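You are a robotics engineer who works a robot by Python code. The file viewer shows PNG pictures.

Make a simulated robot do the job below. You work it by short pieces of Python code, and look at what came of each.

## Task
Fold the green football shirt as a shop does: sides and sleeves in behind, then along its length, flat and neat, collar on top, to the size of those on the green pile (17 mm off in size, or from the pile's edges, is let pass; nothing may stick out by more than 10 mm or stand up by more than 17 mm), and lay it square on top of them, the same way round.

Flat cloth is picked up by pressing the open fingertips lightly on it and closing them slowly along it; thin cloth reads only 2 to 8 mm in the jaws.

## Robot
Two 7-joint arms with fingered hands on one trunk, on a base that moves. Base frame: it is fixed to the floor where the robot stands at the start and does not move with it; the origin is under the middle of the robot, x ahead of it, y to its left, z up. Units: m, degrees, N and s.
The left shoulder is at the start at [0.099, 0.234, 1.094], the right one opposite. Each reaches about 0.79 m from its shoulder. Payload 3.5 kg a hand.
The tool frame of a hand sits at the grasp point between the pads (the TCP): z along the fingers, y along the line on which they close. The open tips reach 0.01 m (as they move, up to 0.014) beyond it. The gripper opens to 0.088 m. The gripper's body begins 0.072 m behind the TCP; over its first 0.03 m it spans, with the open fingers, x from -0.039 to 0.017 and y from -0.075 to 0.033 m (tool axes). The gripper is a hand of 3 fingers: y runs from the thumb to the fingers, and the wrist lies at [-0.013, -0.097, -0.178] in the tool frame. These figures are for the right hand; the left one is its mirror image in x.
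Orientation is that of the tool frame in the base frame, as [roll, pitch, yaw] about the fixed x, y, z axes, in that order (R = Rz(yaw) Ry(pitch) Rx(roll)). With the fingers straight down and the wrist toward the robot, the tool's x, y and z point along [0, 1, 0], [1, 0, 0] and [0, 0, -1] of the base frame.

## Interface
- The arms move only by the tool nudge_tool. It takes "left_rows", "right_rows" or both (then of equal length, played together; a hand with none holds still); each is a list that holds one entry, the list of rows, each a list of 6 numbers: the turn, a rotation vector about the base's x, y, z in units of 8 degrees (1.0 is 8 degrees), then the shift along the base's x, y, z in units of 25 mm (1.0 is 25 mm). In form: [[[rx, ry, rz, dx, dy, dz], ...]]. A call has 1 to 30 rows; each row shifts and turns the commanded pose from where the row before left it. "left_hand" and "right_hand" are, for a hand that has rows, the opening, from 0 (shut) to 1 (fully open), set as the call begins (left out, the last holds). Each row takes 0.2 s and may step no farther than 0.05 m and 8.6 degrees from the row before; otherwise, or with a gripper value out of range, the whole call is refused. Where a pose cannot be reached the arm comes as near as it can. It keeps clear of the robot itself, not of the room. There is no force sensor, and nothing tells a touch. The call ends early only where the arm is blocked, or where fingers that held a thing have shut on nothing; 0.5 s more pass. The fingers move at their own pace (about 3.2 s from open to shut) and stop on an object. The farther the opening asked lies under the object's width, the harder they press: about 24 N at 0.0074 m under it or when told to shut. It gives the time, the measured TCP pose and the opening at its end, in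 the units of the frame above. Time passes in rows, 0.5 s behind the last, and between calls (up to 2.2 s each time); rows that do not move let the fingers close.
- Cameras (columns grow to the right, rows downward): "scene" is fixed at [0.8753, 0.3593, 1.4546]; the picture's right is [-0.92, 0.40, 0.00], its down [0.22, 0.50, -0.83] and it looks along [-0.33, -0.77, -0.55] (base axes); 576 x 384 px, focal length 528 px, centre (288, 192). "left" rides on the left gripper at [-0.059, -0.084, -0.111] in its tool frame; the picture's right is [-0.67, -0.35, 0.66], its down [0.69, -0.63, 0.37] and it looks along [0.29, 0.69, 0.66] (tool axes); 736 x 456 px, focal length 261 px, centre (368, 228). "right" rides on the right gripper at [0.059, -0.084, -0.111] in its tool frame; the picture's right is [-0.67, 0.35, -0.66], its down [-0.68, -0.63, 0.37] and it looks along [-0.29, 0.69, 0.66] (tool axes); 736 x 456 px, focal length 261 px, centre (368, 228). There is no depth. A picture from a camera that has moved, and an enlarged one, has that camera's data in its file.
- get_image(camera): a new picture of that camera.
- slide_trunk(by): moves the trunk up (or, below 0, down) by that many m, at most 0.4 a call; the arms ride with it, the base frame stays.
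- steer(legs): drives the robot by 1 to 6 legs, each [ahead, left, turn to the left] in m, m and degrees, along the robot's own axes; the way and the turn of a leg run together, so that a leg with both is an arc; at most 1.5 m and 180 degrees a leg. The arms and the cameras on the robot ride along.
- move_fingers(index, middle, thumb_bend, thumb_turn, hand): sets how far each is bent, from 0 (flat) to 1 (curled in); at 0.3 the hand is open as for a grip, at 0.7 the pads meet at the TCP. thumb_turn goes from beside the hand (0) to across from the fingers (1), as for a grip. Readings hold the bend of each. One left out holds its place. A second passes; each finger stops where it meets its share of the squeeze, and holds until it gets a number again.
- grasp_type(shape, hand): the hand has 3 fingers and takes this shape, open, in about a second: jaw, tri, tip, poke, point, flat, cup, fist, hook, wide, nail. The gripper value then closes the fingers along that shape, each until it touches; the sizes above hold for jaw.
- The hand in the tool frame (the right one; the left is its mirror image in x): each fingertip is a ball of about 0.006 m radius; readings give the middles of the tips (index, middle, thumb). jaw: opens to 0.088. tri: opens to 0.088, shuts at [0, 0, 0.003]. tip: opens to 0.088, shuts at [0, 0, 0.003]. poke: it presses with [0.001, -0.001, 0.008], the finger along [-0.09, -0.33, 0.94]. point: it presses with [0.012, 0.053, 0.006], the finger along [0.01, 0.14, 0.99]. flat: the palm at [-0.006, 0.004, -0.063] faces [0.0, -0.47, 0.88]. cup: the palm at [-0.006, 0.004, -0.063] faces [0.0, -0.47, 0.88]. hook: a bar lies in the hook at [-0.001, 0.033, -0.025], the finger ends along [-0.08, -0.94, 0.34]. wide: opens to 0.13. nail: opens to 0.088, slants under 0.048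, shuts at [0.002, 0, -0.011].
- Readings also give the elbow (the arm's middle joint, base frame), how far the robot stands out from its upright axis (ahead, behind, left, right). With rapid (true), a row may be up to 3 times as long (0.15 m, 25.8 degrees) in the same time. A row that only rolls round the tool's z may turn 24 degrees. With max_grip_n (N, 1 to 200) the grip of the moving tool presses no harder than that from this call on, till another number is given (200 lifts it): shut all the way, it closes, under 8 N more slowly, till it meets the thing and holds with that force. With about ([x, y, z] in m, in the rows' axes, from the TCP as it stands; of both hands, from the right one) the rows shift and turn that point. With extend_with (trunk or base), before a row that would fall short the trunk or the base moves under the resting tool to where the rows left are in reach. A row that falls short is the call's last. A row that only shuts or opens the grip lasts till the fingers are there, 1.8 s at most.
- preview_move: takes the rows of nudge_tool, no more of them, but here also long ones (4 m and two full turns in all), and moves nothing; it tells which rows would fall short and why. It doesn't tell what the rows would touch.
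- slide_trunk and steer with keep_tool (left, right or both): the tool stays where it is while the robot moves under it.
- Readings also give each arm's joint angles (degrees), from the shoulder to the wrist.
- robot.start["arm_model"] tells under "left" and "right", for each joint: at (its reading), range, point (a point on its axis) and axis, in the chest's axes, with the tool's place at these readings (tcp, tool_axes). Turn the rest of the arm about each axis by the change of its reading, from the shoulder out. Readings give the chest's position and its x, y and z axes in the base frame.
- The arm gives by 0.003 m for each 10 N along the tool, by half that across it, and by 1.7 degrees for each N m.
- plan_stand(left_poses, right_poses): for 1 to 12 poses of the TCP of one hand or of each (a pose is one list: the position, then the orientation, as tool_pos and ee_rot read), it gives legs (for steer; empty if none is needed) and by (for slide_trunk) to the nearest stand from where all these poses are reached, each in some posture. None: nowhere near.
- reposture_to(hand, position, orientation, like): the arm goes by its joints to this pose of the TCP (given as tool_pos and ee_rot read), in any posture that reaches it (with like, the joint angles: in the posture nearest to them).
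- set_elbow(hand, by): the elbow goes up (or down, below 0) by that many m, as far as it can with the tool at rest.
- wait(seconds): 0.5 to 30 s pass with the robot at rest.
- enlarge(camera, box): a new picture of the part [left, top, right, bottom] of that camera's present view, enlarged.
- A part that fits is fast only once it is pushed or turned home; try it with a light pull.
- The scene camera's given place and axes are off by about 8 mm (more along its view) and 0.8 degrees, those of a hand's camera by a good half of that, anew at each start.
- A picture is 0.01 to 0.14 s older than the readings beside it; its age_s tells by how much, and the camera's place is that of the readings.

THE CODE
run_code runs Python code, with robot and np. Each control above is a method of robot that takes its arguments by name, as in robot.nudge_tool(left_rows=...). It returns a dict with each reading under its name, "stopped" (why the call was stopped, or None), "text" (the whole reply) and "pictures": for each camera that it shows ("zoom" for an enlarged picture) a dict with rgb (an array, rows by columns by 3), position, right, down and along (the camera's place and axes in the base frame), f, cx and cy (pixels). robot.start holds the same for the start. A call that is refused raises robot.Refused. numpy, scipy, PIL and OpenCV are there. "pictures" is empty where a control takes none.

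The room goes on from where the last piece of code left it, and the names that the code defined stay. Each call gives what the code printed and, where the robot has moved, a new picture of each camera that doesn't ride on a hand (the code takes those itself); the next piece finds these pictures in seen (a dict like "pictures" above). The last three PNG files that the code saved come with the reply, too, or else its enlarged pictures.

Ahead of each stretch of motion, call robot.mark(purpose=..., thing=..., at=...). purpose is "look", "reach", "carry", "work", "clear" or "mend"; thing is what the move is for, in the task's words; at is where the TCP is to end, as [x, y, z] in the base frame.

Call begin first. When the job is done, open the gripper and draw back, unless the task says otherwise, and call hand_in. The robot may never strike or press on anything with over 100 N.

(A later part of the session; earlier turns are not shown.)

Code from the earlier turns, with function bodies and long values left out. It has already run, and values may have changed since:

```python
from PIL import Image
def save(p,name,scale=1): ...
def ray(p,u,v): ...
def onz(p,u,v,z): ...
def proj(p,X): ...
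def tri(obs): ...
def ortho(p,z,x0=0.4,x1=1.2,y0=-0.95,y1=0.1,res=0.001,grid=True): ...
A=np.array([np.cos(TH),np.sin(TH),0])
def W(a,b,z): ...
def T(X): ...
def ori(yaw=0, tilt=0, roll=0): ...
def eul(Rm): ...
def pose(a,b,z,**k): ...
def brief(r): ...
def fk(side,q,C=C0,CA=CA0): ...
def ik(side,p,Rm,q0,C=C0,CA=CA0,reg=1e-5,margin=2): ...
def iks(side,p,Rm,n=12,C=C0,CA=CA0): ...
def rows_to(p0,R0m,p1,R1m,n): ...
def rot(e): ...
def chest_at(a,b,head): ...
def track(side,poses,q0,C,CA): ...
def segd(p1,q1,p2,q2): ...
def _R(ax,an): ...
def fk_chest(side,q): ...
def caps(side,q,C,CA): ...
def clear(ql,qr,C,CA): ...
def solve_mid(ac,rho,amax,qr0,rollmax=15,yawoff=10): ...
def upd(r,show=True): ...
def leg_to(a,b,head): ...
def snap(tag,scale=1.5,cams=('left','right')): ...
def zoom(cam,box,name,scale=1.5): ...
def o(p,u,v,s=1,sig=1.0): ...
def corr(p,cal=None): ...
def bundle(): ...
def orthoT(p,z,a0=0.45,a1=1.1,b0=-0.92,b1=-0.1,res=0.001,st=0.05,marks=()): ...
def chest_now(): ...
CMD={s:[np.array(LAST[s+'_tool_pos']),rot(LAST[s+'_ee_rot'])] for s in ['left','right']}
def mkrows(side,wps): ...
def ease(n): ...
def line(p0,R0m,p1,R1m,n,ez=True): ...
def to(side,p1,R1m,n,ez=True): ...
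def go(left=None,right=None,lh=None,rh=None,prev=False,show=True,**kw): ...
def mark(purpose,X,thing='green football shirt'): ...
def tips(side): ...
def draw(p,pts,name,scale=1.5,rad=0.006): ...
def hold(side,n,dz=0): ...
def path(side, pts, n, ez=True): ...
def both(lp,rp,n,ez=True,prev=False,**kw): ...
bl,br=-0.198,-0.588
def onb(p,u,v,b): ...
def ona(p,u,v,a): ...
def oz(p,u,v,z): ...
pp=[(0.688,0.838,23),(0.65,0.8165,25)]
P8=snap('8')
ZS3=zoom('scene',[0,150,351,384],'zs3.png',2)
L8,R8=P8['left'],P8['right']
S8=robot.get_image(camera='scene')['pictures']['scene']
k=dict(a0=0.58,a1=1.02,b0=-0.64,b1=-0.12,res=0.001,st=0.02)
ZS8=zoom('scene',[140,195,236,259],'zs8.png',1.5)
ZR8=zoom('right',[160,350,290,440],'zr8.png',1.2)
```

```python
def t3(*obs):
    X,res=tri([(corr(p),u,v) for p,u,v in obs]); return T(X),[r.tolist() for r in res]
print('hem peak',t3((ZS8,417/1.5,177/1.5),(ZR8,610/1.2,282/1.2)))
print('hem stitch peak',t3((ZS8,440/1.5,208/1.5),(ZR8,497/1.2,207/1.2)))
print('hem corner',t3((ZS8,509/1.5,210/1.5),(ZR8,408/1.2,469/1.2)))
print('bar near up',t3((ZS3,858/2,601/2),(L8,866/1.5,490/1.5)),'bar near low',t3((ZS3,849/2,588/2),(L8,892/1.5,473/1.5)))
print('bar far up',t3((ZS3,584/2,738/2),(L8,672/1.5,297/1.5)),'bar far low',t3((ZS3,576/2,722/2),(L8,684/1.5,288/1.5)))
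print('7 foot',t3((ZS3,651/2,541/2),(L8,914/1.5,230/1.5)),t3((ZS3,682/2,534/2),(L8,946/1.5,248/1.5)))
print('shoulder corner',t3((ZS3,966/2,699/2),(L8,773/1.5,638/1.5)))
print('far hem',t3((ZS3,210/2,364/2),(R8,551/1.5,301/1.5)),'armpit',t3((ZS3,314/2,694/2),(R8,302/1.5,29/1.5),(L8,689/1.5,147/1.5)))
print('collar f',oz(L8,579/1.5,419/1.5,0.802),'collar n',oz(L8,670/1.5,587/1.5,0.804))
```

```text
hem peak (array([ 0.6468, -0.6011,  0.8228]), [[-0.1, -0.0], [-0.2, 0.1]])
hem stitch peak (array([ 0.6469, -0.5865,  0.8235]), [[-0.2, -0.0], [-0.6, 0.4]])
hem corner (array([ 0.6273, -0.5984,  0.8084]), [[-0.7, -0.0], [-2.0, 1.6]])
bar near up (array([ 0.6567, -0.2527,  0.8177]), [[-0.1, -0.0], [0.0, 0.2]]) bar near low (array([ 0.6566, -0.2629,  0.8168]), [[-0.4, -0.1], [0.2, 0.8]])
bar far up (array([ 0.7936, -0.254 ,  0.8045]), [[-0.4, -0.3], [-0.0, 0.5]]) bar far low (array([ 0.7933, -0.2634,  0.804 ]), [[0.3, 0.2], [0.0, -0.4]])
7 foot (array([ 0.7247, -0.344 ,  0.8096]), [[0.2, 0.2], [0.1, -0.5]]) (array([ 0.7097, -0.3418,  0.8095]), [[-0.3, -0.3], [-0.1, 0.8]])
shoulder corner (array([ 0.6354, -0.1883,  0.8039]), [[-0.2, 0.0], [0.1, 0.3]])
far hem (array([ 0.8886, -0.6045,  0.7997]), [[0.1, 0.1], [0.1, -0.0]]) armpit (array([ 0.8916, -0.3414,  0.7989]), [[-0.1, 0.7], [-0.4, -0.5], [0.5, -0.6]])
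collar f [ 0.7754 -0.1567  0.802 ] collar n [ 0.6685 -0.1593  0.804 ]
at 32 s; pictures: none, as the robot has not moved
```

```python
AC2=0.7228; a2=AC2+0.086
bl,br=-0.202,-0.587
mark('reach',W(a2,br,0.809))
both([(a2-0.025,bl,0.87),(a2,bl,0.83),(a2,bl,0.8088)],[(a2-0.025,br,0.87),(a2,br,0.83),(a2,br,0.8088)],12)
print([T(t) for t in tips('left')],[T(t) for t in tips('right')])
ZL3=zoom('left',[330,200,520,380],'zl3.png',1.2)
ZR3=zoom('right',[216,200,406,380],'zr3.png',1.2)
```

```text
t 34.8 stopped None base [0.236, -0.3632, 6.0]
  left tcp(abz) [ 0.8084 -0.2021  0.8107] [179.6, 0.2, 96.5] w 0.049 q [50.6, 36.2, -26.0, 95.8, 56.8, -98.3, 69.2]
     tips [[-0.0054, 0.0299, 0.0029], [0.009, 0.0311, 0.0028], [-0.0001, -0.0319, 0.0017]] bend [0.47, 0.47, 0.5, 1.0]
  right tcp(abz) [ 0.8083 -0.5872  0.8107] [179.7, 0.2, 96.6] w 0.0486 q [62.2, 51.2, -48.8, 96.1, 63.7, -84.2, 78.9]
     tips [[0.0052, 0.0307, 0.0042], [-0.0103, 0.0305, 0.0032], [0.0006, -0.0311, 0.0019]] bend [0.47, 0.48, 0.5, 1.0]
   left measured - commanded (mm) [-0.4 -0.1  1.9] deg [-0.2 -0.4  0. ]
   right measured - commanded (mm) [-0.5 -0.2  1.9] deg [-0.2 -0.3  0.1]
[array([ 0.8383, -0.2075,  0.808 ]), array([ 0.8395, -0.1931,  0.8081]), array([ 0.7765, -0.2022,  0.8088])] [array([ 0.839 , -0.5819,  0.8066]), array([ 0.8389, -0.5974,  0.8077]), array([ 0.7772, -0.5866,  0.8086])]
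at 35 s; pictures: scene, zl3.png, zr3.png
```

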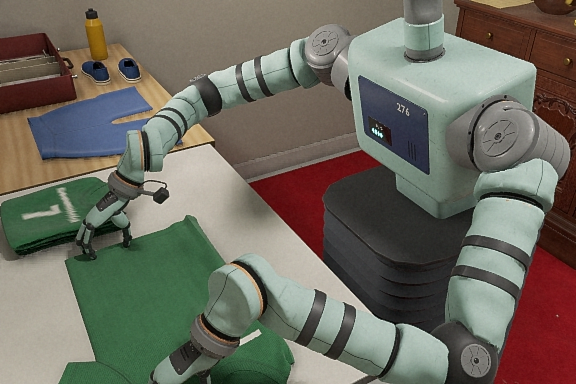

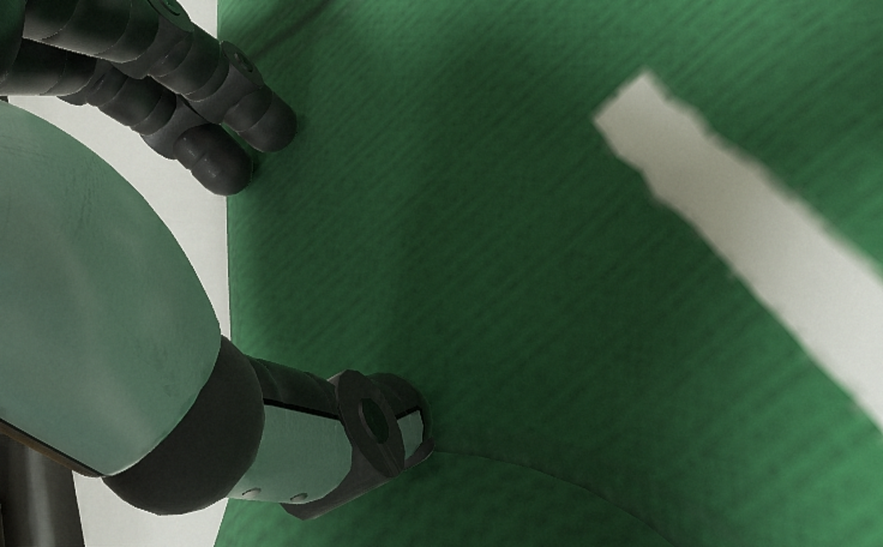

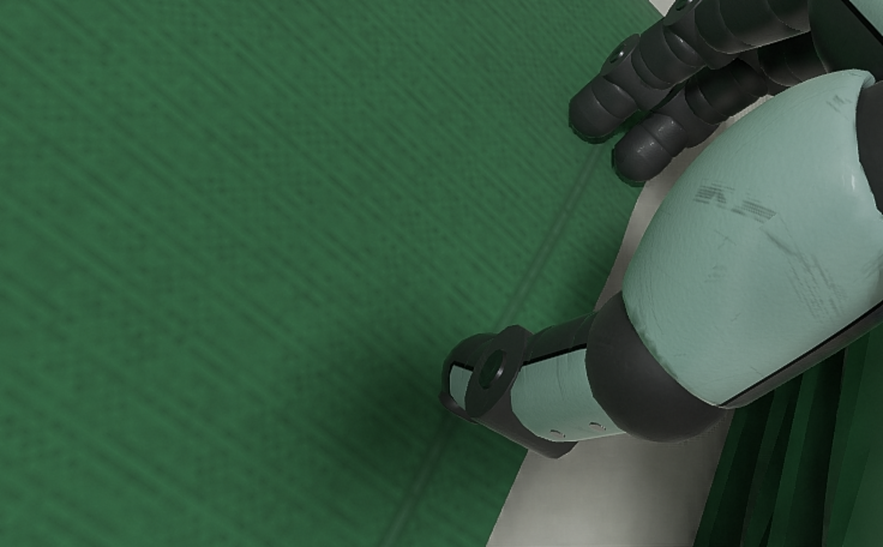

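```python
mark('work',W(a2-0.019,br,0.809))
def closing(side,d,n=7,extra=3):
    p,Rm=CMD[side]; return [(p+d*min(1,(i+1)/n),Rm) for i in range(n+extra)]
go(left=closing('left',-0.019*A),right=closing('right',-0.019*A),lh=0,rh=0)
P9=snap('9')
ZS3=zoom('scene',[0,150,351,384],'zs3.png',2)
```

```text
t 37.3 stopped None base [0.236, -0.3633, 6.0]
  left tcp(abz) [ 0.7887 -0.2027  0.8118] [179.6, 0.3, 96.4] w 0.0 q [48.1, 37.1, -25.5, 101.1, 57.7, -101.3, 72.0]
     tips [[-0.0051, 0.0043, 0.0035], [0.0083, 0.0028, 0.0042], [-0.0002, -0.0119, 0.0027]] bend [0.69, 0.71, 0.68, 1.0]
  right tcp(abz) [ 0.79   -0.5871  0.8119] [179.7, 0.2, 96.6] w 0.0 q [60.7, 53.0, -48.6, 101.0, 64.0, -86.3, 82.1]
     tips [[0.0063, 0.0039, 0.0047], [-0.0096, 0.0021, 0.0041], [-0.0003, -0.0123, 0.0036]] bend [0.7, 0.71, 0.7, 1.0]
   left measured - commanded (mm) [-1.1 -0.7  3. ] deg [-0.3 -0.4 -0.1]
   right measured - commanded (mm) [ 0.2 -0.1  3.1] deg [-0.2 -0.3  0.1]
at 38 s; pictures: scene, left_9.png, right_9.png, zs3.png
```

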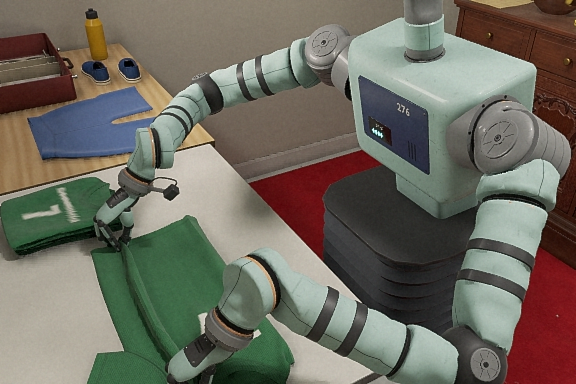

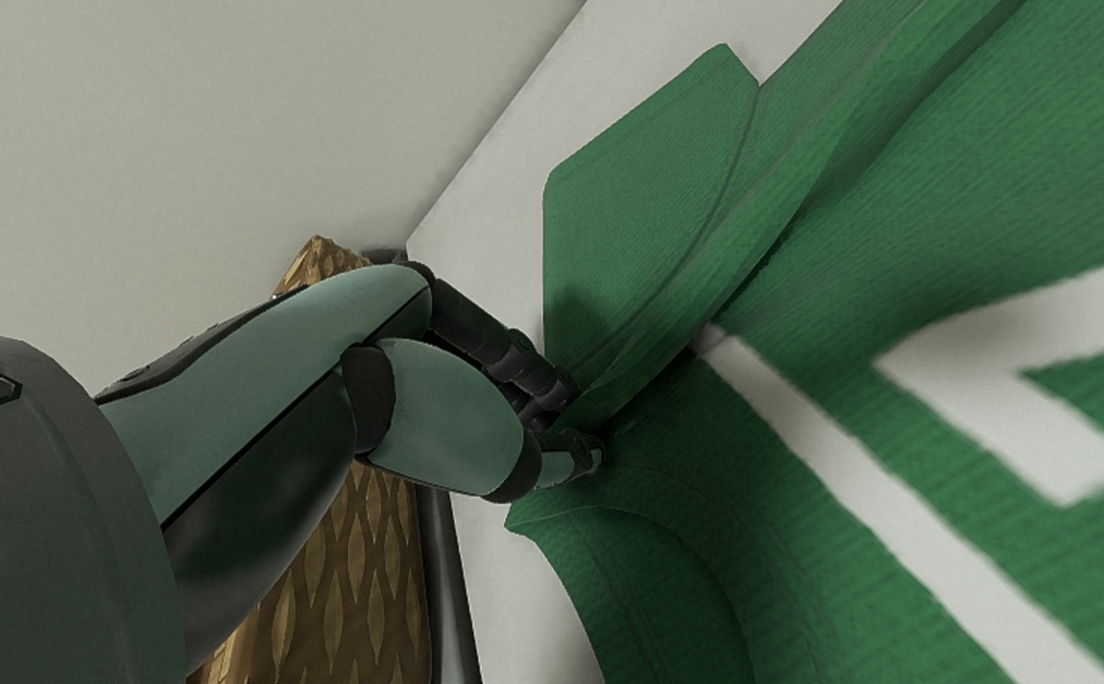

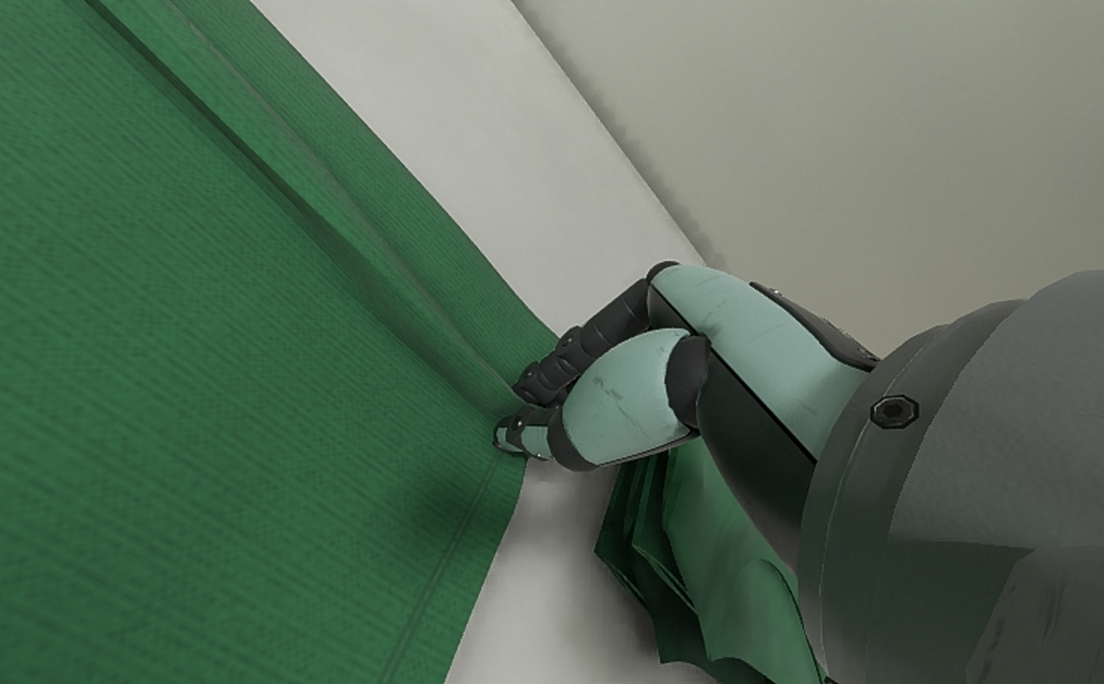

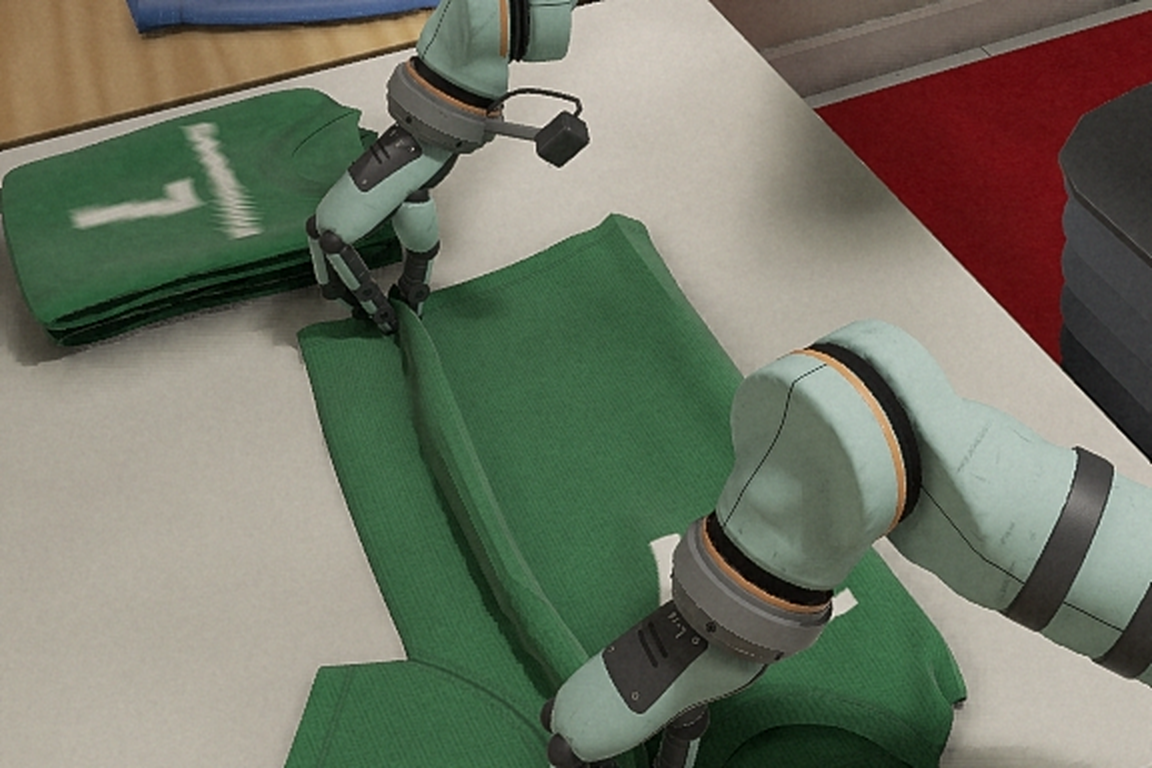

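```python
bl,br=-0.201,-0.588
mark('work',W(0.64,br,0.965))
pp=[(0.782,0.826,0),(0.76,0.862,0),(0.712,0.915,0)]
both([(a,bl,z,t) for a,z,t in pp],[(a,br,z,t) for a,z,t in pp],14)
P10=snap('10')
ZS3=zoom('scene',[0,150,351,384],'zs3.png',2)
```

```text
t 41.2 stopped None base [0.236, -0.3633, 6.0]
  left tcp(abz) [ 0.7111 -0.2008  0.9146] [-180.0, 0.0, 96.4] w 0.0 q [51.7, 45.5, -20.7, 123.4, 86.3, -132.0, 98.4]
     tips [[-0.0062, 0.0005, 0.0023], [0.01, 0.0025, 0.0051], [0.0009, -0.0109, 0.0028]] bend [0.7, 0.7, 0.68, 1.0]
  right tcp(abz) [ 0.712  -0.5883  0.9157] [-179.9, -0.1, 96.6] w 0.0 q [66.7, 66.4, -44.4, 123.8, 84.7, -103.8, 99.1]
     tips [[0.005, 0.0028, 0.0036], [-0.0105, 0.002, 0.0034], [0.0011, -0.0088, 0.0027]] bend [0.7, 0.71, 0.7, 1.0]
   left measured - commanded (mm) [-0.9  0.2 -0.4] deg [-0.   0.  -0.1]
   right measured - commanded (mm) [-0.  -0.3  0.7] deg [0.1 0.1 0.1]
at 42 s; pictures: scene, left_10.png, right_10.png, zs3.png
```

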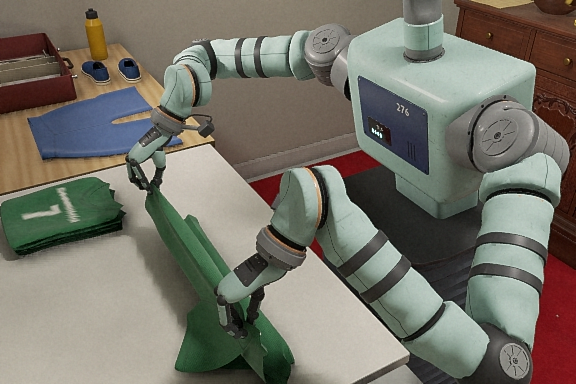

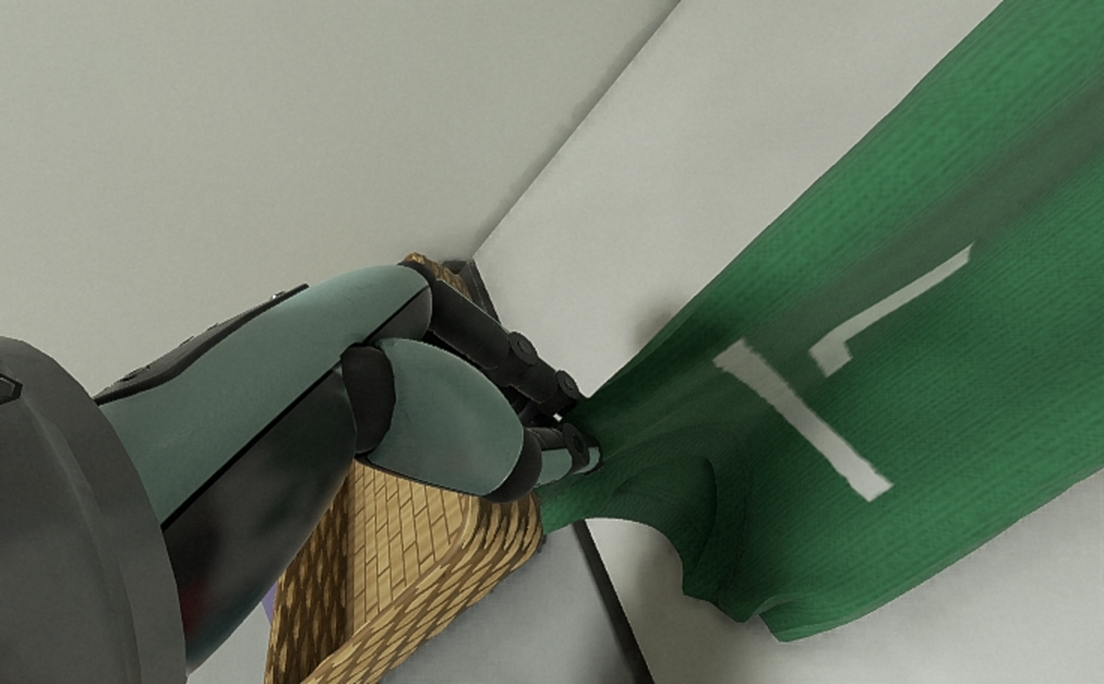

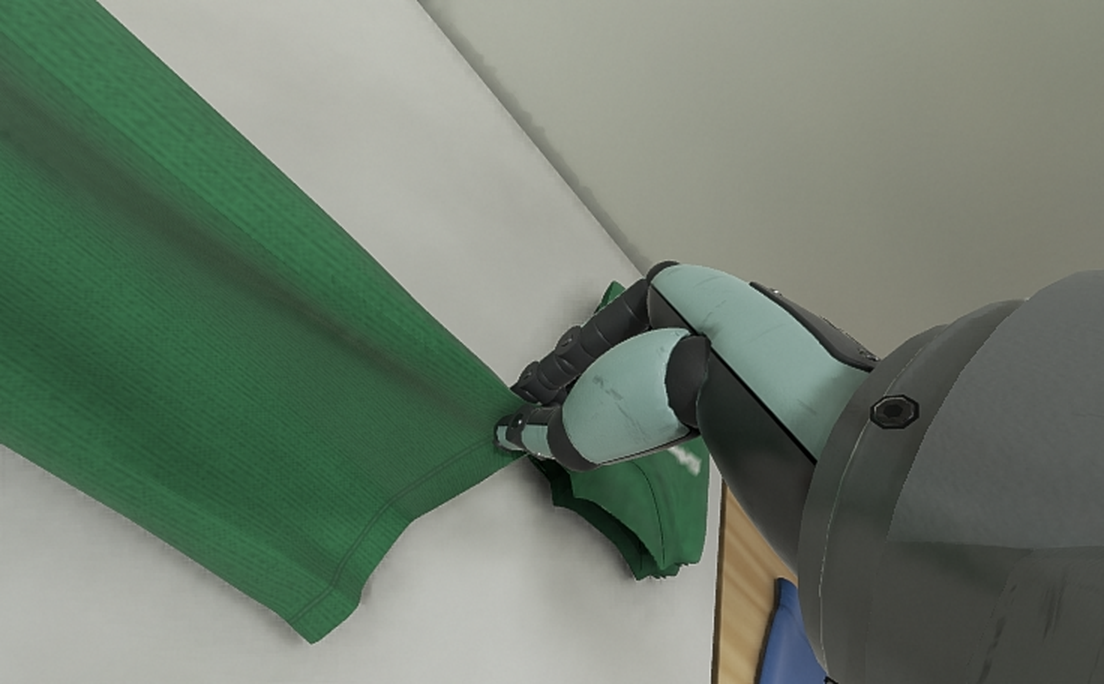

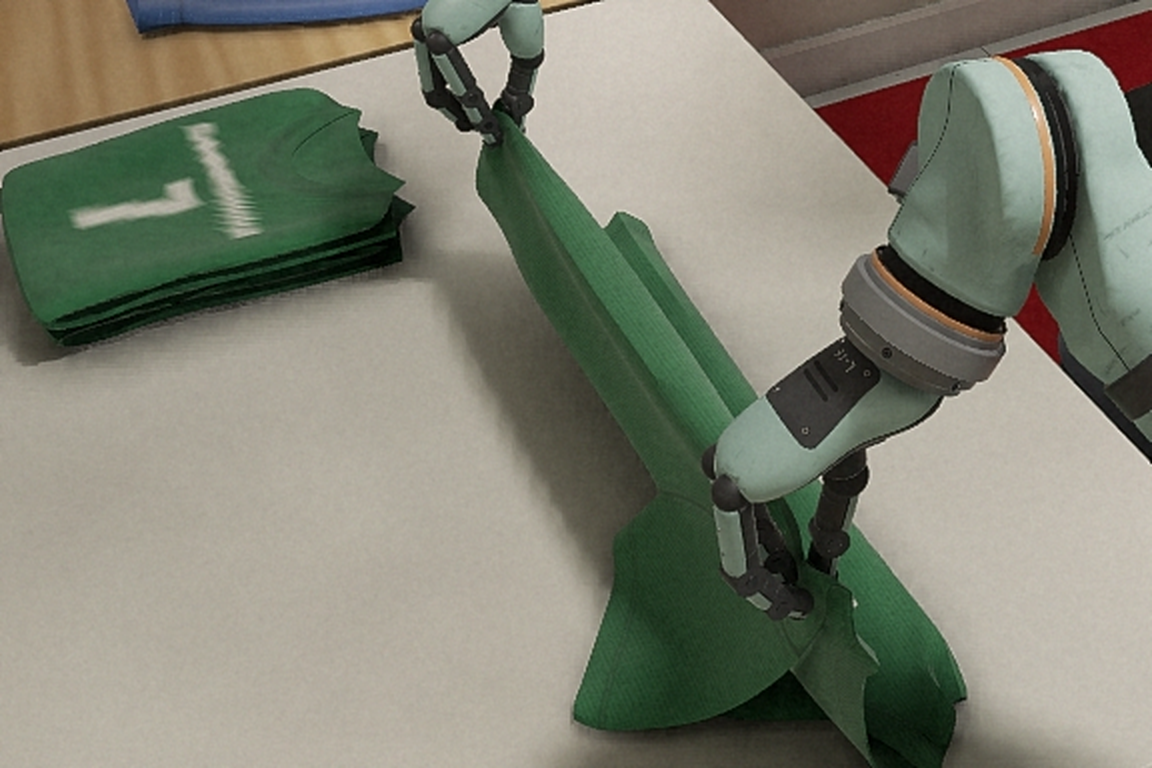

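```python
pp=[(0.68,0.948,0),(0.648,0.968,0)]
both([(a,bl,z,t) for a,z,t in pp],[(a,br,z,t) for a,z,t in pp],9)
P11=snap('11')
ZS3=zoom('scene',[70,150,380,384],'zs3.png',2)
```

```text
t 44.5 stopped None base [0.236, -0.3633, 6.0]
  left tcp(abz) [ 0.6471 -0.2006  0.9673] [-179.9, 0.0, 96.5] w 0.0 q [60.5, 59.9, -24.2, 136.8, 108.5, -137.6, 119.7]
     tips [[-0.0062, 0.0005, 0.0023], [0.01, 0.0025, 0.0051], [0.0009, -0.0109, 0.0028]] bend [0.7, 0.7, 0.68, 1.0]
  right tcp(abz) [ 0.648  -0.5876  0.9681] [-179.8, 0.0, 96.6] w 0.0 q [74.0, 75.5, -43.2, 137.0, 99.7, -110.3, 111.1]
     tips [[0.005, 0.0028, 0.0036], [-0.0105, 0.002, 0.0034], [0.0011, -0.0088, 0.0027]] bend [0.7, 0.71, 0.7, 1.0]
   left measured - commanded (mm) [-0.9  0.4 -0.7] deg [-0.   0.1 -0. ]
   right measured - commanded (mm) [0.  0.4 0.1] deg [-0.   0.2  0.1]
at 45 s; pictures: scene, left_11.png, right_11.png, zs3.png
```

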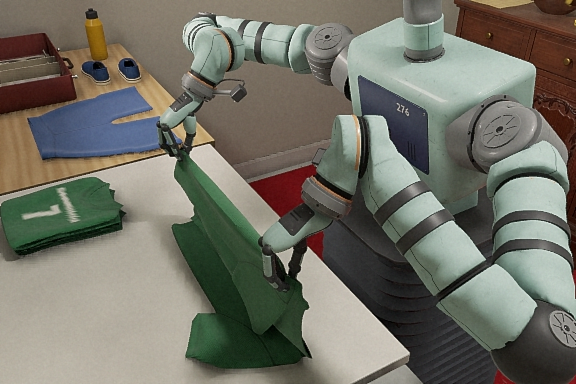

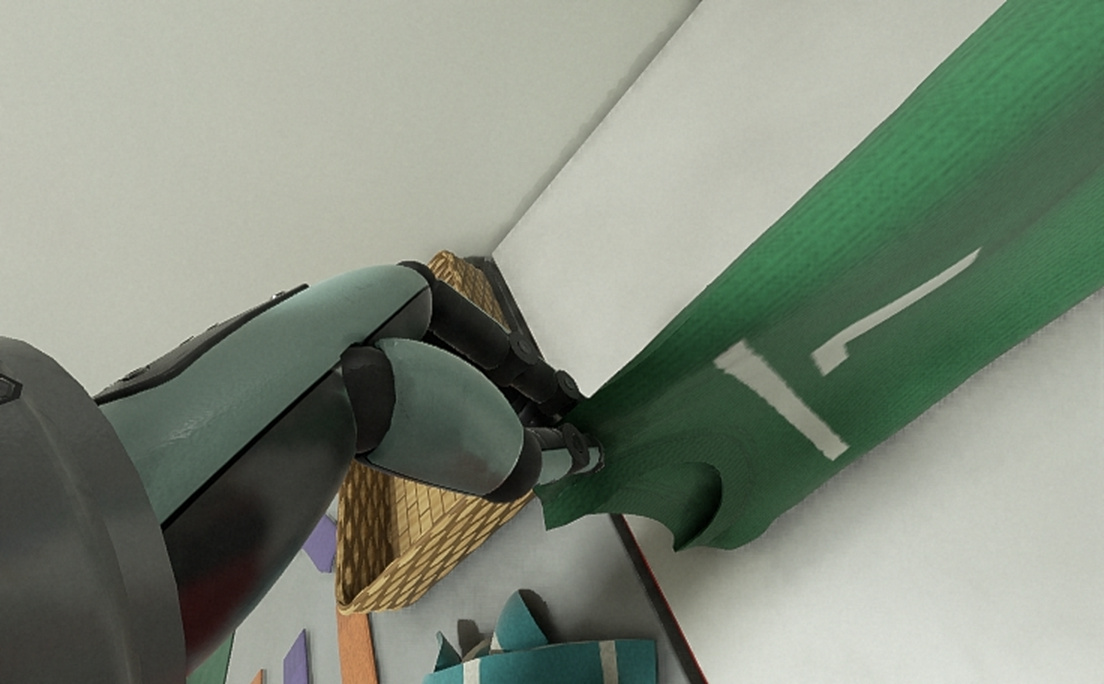

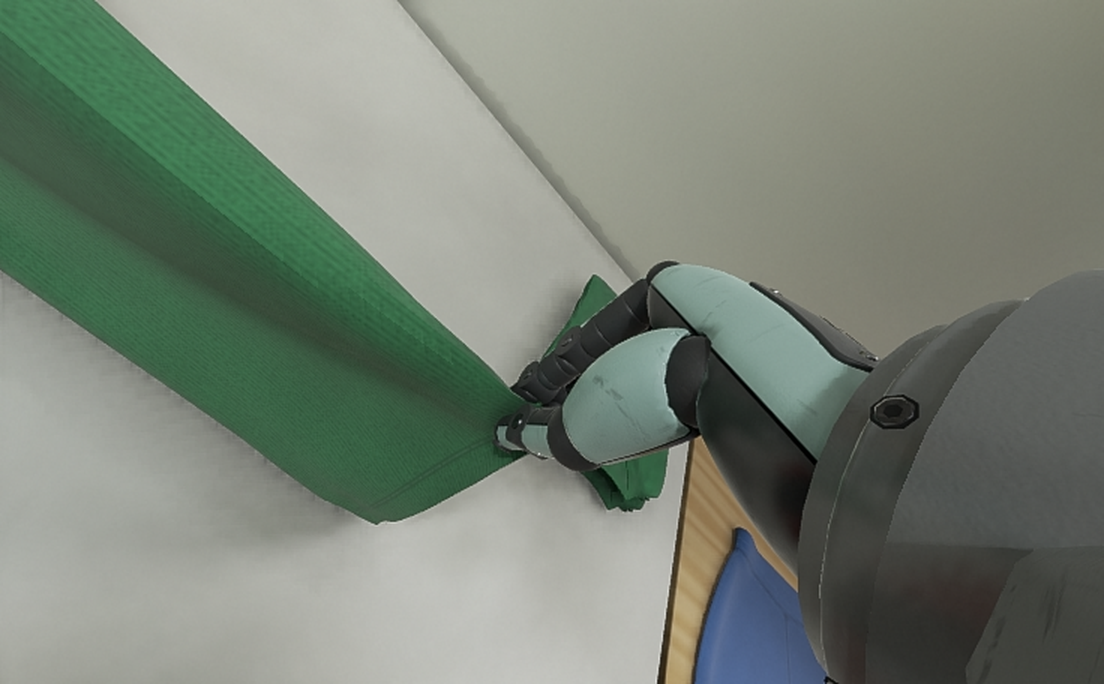

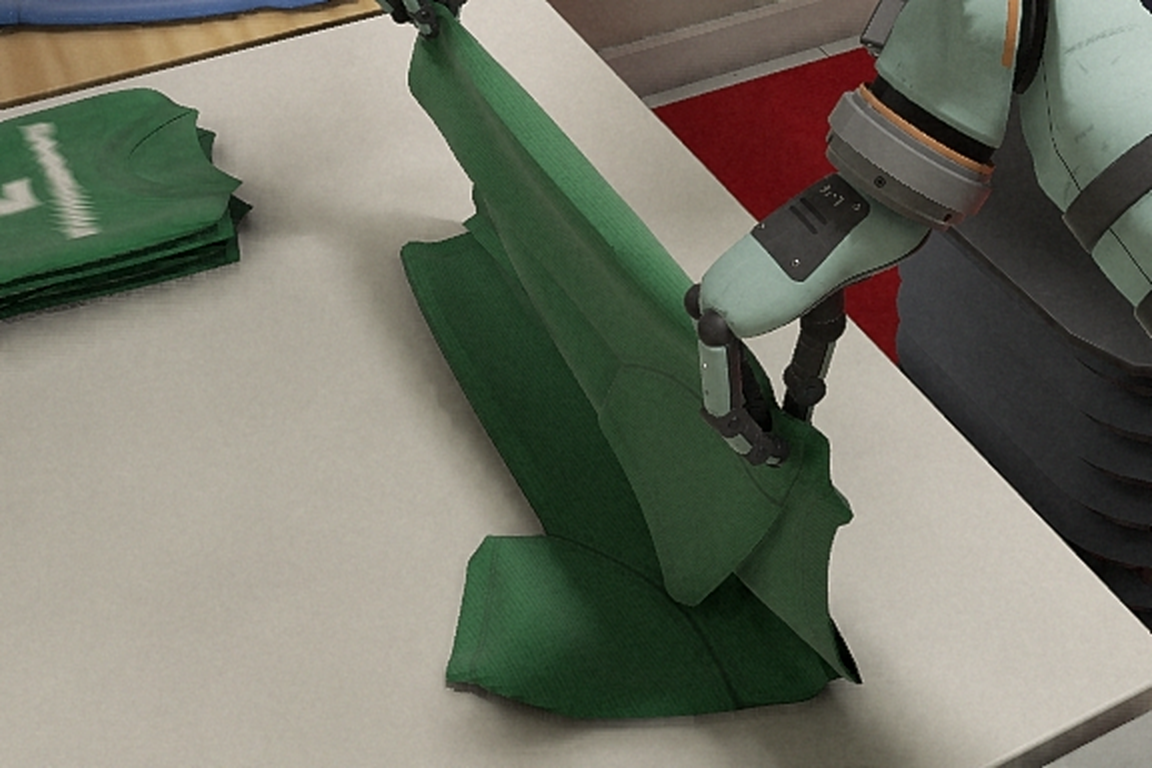

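```python
print('flap1 hem corner',oz(ZS3,402/2,250/2,0.803),'armpit',oz(ZS3,546/2,535/2,0.802),'mid',oz(ZS3,487/2,430/2,0.802))
print('sleeve1 low',oz(ZS3,486/2,537/2,0.804),'tip',oz(ZS3,447/2,683/2,0.802))
for b in [-0.26,-0.268,-0.276]: print('tip2',onb(ZS3,692/2,604/2,b))
for b in [-0.342]: print('armpit2',onb(ZS3,620/2,366/2,b))
print('low2',onb(ZS3,598/2,412/2,-0.358),'hem2',onb(ZS3,409/2,90/2,-0.603))
```

```text
flap1 hem corner [ 0.6783 -0.6046  0.803 ] armpit [ 0.696  -0.3411  0.802 ] mid [ 0.693  -0.4279  0.802 ]
sleeve1 low [ 0.7234 -0.3528  0.804 ] tip [ 0.7723 -0.2785  0.802 ]
tip2 [ 0.6551 -0.26    0.8077]
tip2 [ 0.6512 -0.268   0.7977]
tip2 [ 0.6473 -0.276   0.7878]
armpit2 [ 0.6497 -0.342   0.893 ]
low2 [ 0.6564 -0.358   0.8536] hem2 [ 0.6612 -0.603   0.9148]
at 45 s; pictures: none, as the robot has not moved
```

```python
pp=[(0.668,0.957,-4),(0.692,0.923,-11),(0.713,0.888,-18),(0.733,0.863,-22)]
pe=[(0.765,0.839,-26),(0.7955,0.819,-28)]
r=both([(a,bl,z,t) for a,z,t in pp+pe],[(a,br,z,t) for a,z,t in pp+pe],24,prev=True)
if 'short' not in r['text']:
    mark('work',W(0.7955,br,0.819))
    both([(a,bl,z,t) for a,z,t in pp],[(a,br,z,t) for a,z,t in pp],16)
    P12=snap('12')
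    ZS3=zoom('scene',[70,150,380,384],'zs3.png',2)
```

```text
every row is in reach
left fingertips at the last pose, as now bent (base frame): [[0.813, -0.116, 0.816], [0.812, -0.1, 0.813], [0.801, -0.11, 0.821]]
right fingertips at the last pose, as now bent (base frame): [[0.857, -0.489, 0.814], [0.859, -0.504, 0.816], [0.848, -0.494, 0.821]]
t 48.9 stopped None base [0.236, -0.3633, 6.0]
  left tcp(abz) [ 0.7329 -0.2011  0.8624] [-158.3, 0.0, 96.4] w 0.0 q [58.1, 41.0, -25.2, 100.2, 100.4, -136.3, 94.8]
     tips [[-0.0062, 0.0005, 0.0023], [0.01, 0.0025, 0.0051], [0.0009, -0.0109, 0.0028]] bend [0.71, 0.7, 0.68, 1.0]
  right tcp(abz) [ 0.7335 -0.5876  0.8625] [-158.0, 0.3, 96.7] w 0.0 q [71.2, 56.6, -49.5, 100.2, 101.8, -109.0, 88.2]
     tips [[0.005, 0.0028, 0.0036], [-0.0093, 0.0007, 0.0033], [0.0011, -0.0088, 0.0027]] bend [0.7, 0.71, 0.7, 1.0]
   left measured - commanded (mm) [-0.1 -0.1 -0.6] deg [ 0.  -0.3 -0.1]
   right measured - commanded (mm) [ 0.5  0.4 -0.5] deg [-0.3 -0.   0.2]
at 49 s; pictures: scene, left_12.png, right_12.png, zs3.png
```

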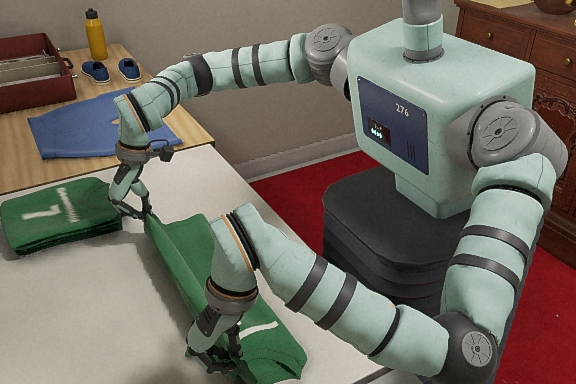

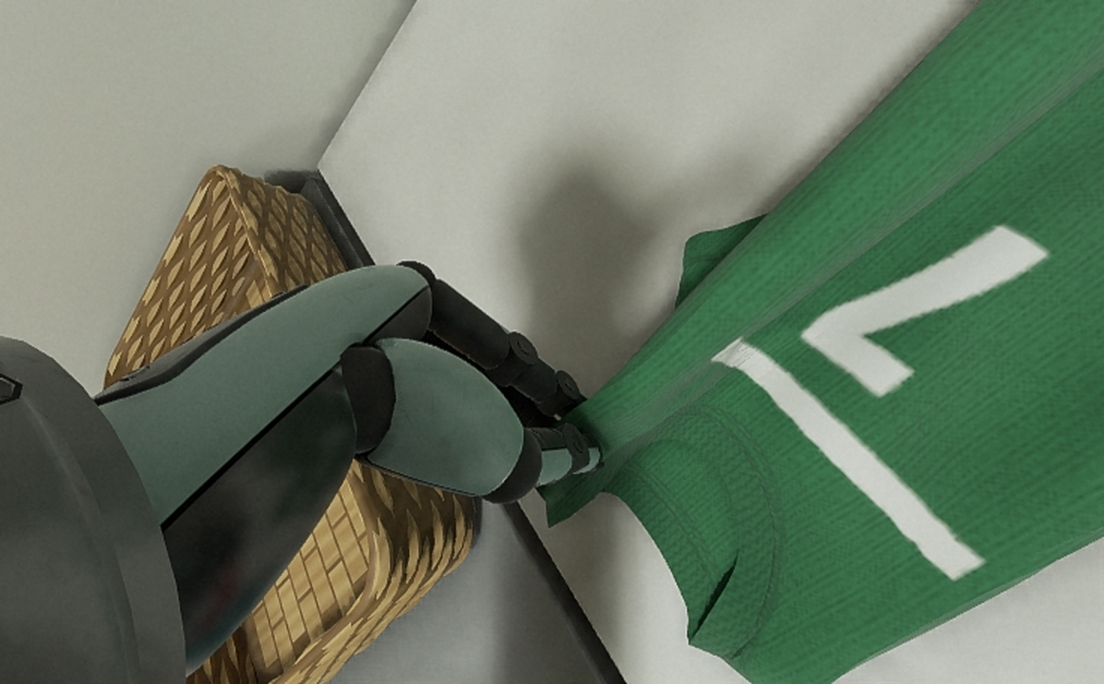

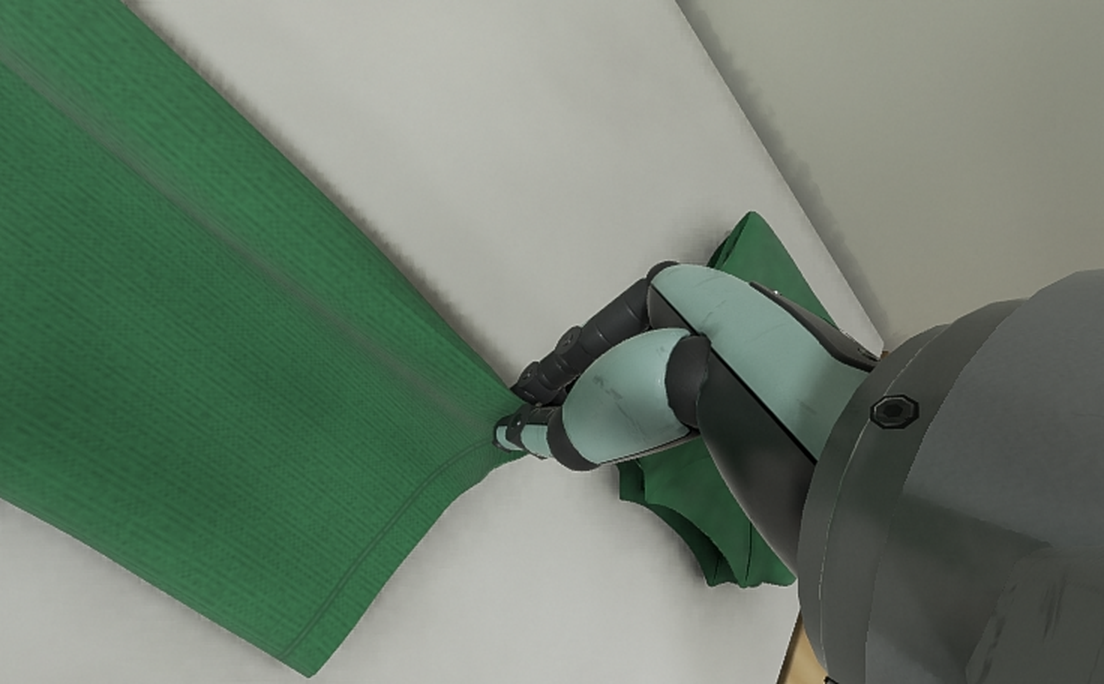

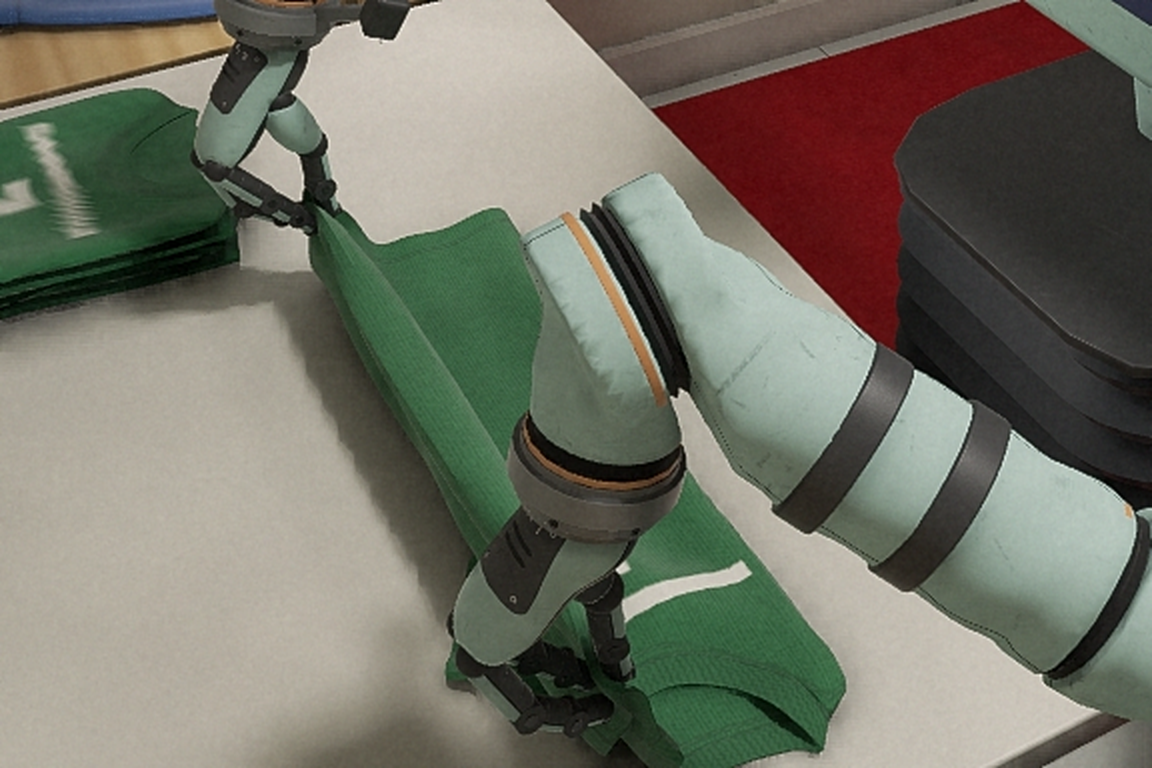

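```python
print('flap2 edge',onb(ZS3,312/2,268/2,-0.603),oz(ZS3,428/2,468/2,0.801))
pe=[(0.763,0.841,-26),(0.792,0.820,-28)]
both([(a,bl,z,t) for a,z,t in pe],[(a,br,z,t) for a,z,t in pe],9)
P13=snap('13')
ZS3=zoom('scene',[70,150,380,384],'zs3.png',2)
```

```text
flap2 edge [ 0.7343 -0.603   0.8112] [ 0.7306 -0.417   0.801 ]
t 51.1 stopped None base [0.236, -0.3633, 6.0]
  left tcp(abz) [ 0.7919 -0.2013  0.8189] [-152.2, 0.2, 96.7] w 0.0 q [63.9, 31.8, -24.6, 74.2, 88.2, -126.8, 75.4]
     tips [[-0.0062, 0.0005, 0.0023], [0.01, 0.0025, 0.0051], [0.0009, -0.0109, 0.0028]] bend [0.71, 0.7, 0.68, 1.0]
  right tcp(abz) [ 0.7928 -0.5882  0.82  ] [-152.2, 0.0, 96.6] w 0.0 q [74.0, 44.7, -50.4, 74.0, 99.2, -106.2, 72.5]
     tips [[0.0047, 0.0017, 0.0042], [-0.0093, 0.0007, 0.0033], [0.0008, -0.0096, 0.0042]] bend [0.7, 0.71, 0.7, 1.0]
   left measured - commanded (mm) [-0.1 -0.3 -1.1] deg [-0.2 -0.2  0.2]
   right measured - commanded (mm) [ 0.8 -0.2  0. ] deg [ 0.  -0.2  0.1]
at 51 s; pictures: scene, left_13.png, right_13.png, zs3.png
```

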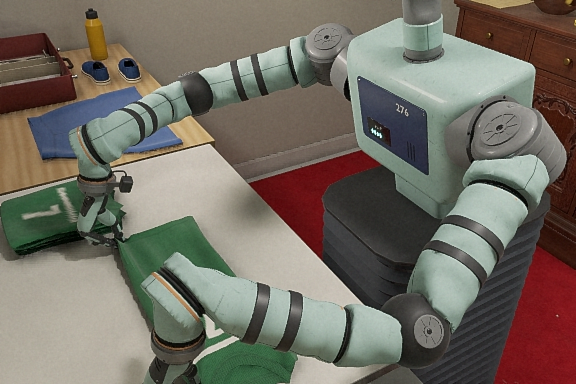

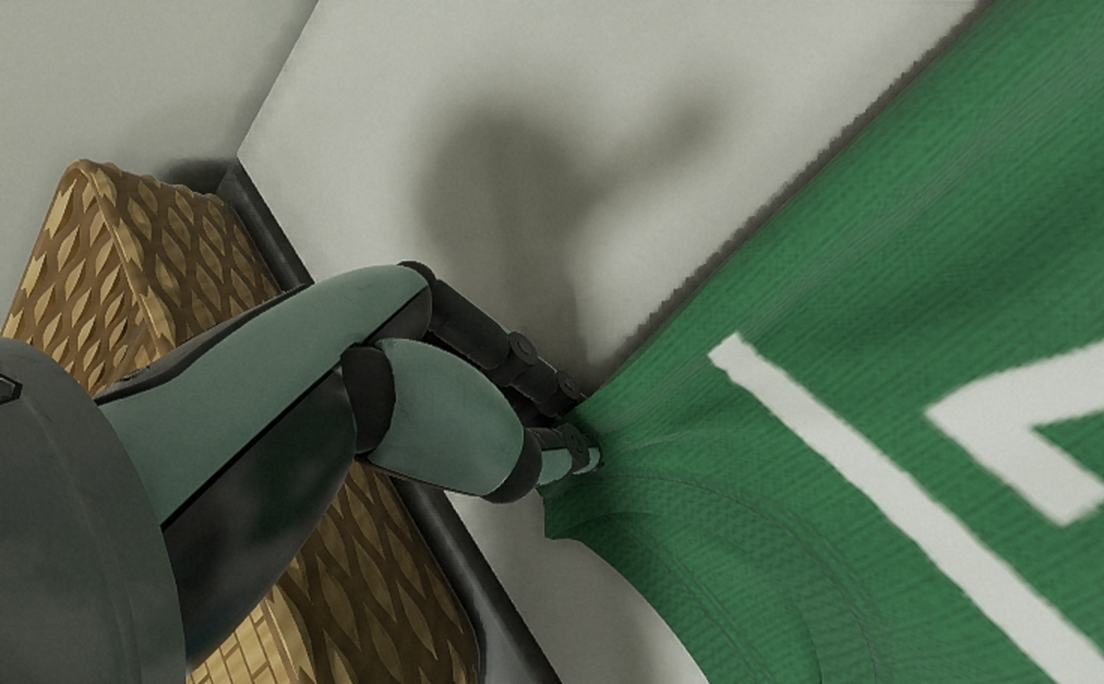

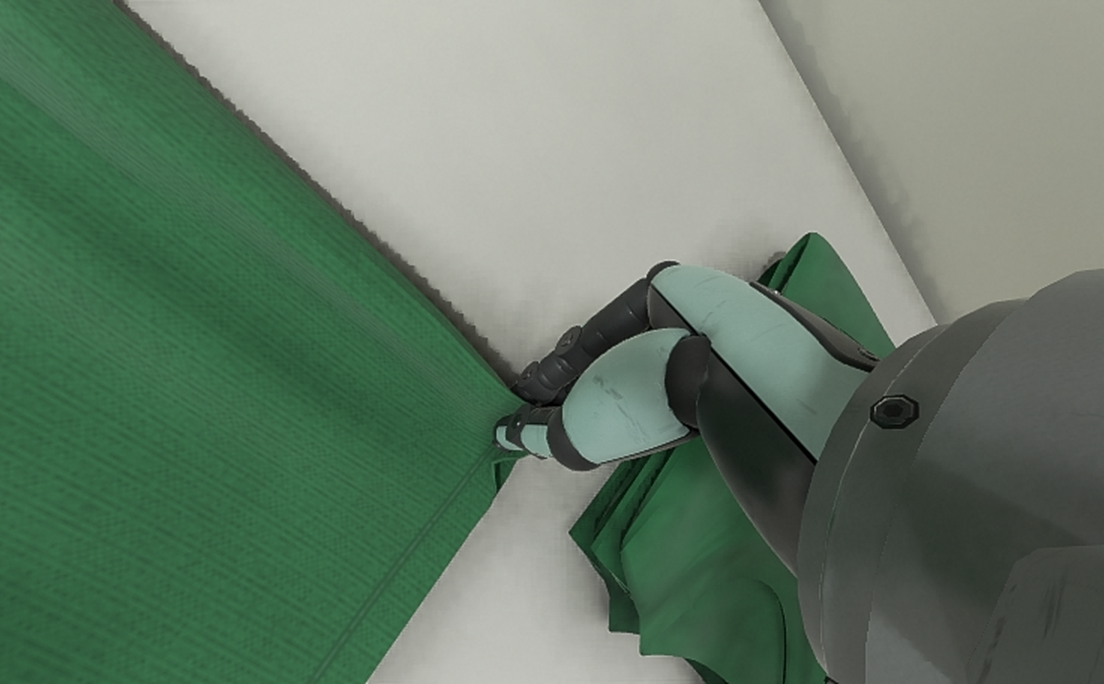

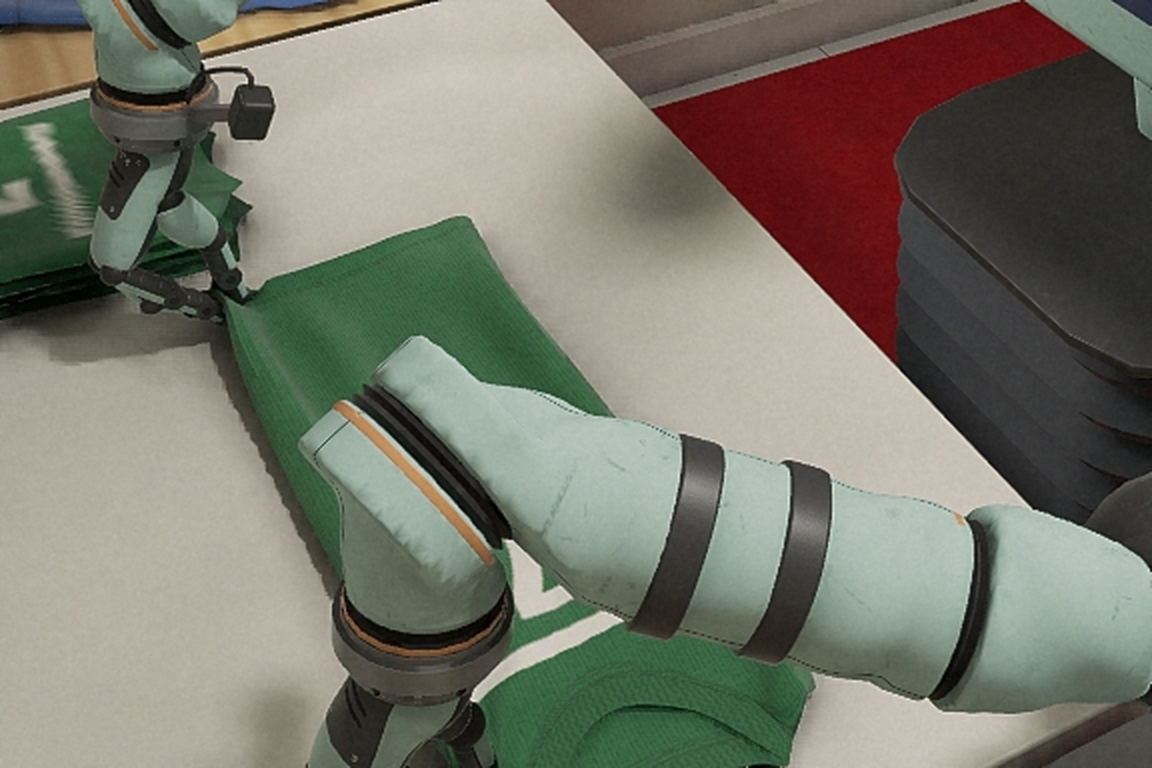

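```python
L13,R13=P13['left'],P13['right']
print('near edge',oz(ZS3,472/2,220/2,0.81),oz(ZS3,530/2,312/2,0.81),oz(ZS3,610/2,412/2,0.81),oz(ZS3,814/2,680/2,0.806))
print('far edge S',oz(ZS3,228/2,325/2,0.818),oz(ZS3,262/2,428/2,0.816),oz(ZS3,338/2,572/2,0.816))
print('far edge R',oz(R13,128/1.5,8/1.5,0.82),oz(R13,330/1.5,205/1.5,0.82),'L',oz(L13,985/1.5,8/1.5,0.82),oz(L13,740/1.5,248/1.5,0.82))
print('7 top near', t3((ZS3,573/2,598/2),(L13,1062/1.5,527/1.5)),'7 top far',t3((ZS3,512/2,622/2),(L13,924/1.5,412/1.5)))
```

```text
near edge [ 0.632  -0.6036  0.81  ] [ 0.6363 -0.5009  0.81  ] [ 0.6324 -0.3999  0.81  ] [ 0.6266 -0.1936  0.806 ]
far edge S [ 0.7937 -0.5652  0.818 ] [ 0.8005 -0.4733  0.816 ] [ 0.7971 -0.3553  0.816 ]
far edge R [ 0.7985 -0.4217  0.82  ] [ 0.7975 -0.4887  0.82  ] L [ 0.7963 -0.3571  0.82  ] [ 0.7943 -0.2808  0.82  ]
7 top near (array([ 0.7059, -0.2781,  0.826 ]), [[1.8, -2.7], [-13.7, -6.7]]) 7 top far (array([ 0.7363, -0.2787,  0.8244]), [[2.0, -1.4], [-6.3, -4.5]])
at 51 s; pictures: none, as the robot has not moved
```

```python
mark('clear',W(0.78,br,0.92))
both([(0.797,bl,0.8255,-27)],[(0.797,br,0.8255,-27)],4,ez=False,lh=0.33,rh=0.33,show=False)
both([(0.803,bl,0.855,-20),(0.80,-0.225,0.92,0,-25)],[(0.803,br,0.855,-20),(0.76,br,0.93,0)],10,lh=0.57,rh=0.57)
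P14=snap('14')
ZS3=zoom('scene',[70,150,380,384],'zs3.png',2)
```

```text
t 54.9 stopped None base [0.236, -0.3633, 6.0]
  left tcp(abz) [ 0.7996 -0.2254  0.9192] [-180.0, 0.1, 71.5] w 0.048 q [58.8, 35.5, -14.7, 98.2, 80.9, -111.8, 49.4]
     tips [[-0.0051, 0.0296, 0.0031], [0.0091, 0.0311, 0.0032], [-0.0003, -0.0325, 0.0016]] bend [0.48, 0.48, 0.5, 1.0]
  right tcp(abz) [ 0.7604 -0.5882  0.9294] [179.9, -0.1, 96.6] w 0.0493 q [70.8, 62.1, -44.4, 112.5, 84.6, -101.8, 91.4]
     tips [[0.0047, 0.0309, 0.0031], [-0.009, 0.0305, 0.0047], [-0.0001, -0.0315, 0.0026]] bend [0.48, 0.47, 0.48, 1.0]
   left measured - commanded (mm) [-0.4 -0.4 -0.8] deg [-0.1  0.   0. ]
   right measured - commanded (mm) [ 0.4 -0.2 -0.6] deg [ 0.1 -0.1  0.1]
at 55 s; pictures: scene, left_14.png, right_14.png, zs3.png
```

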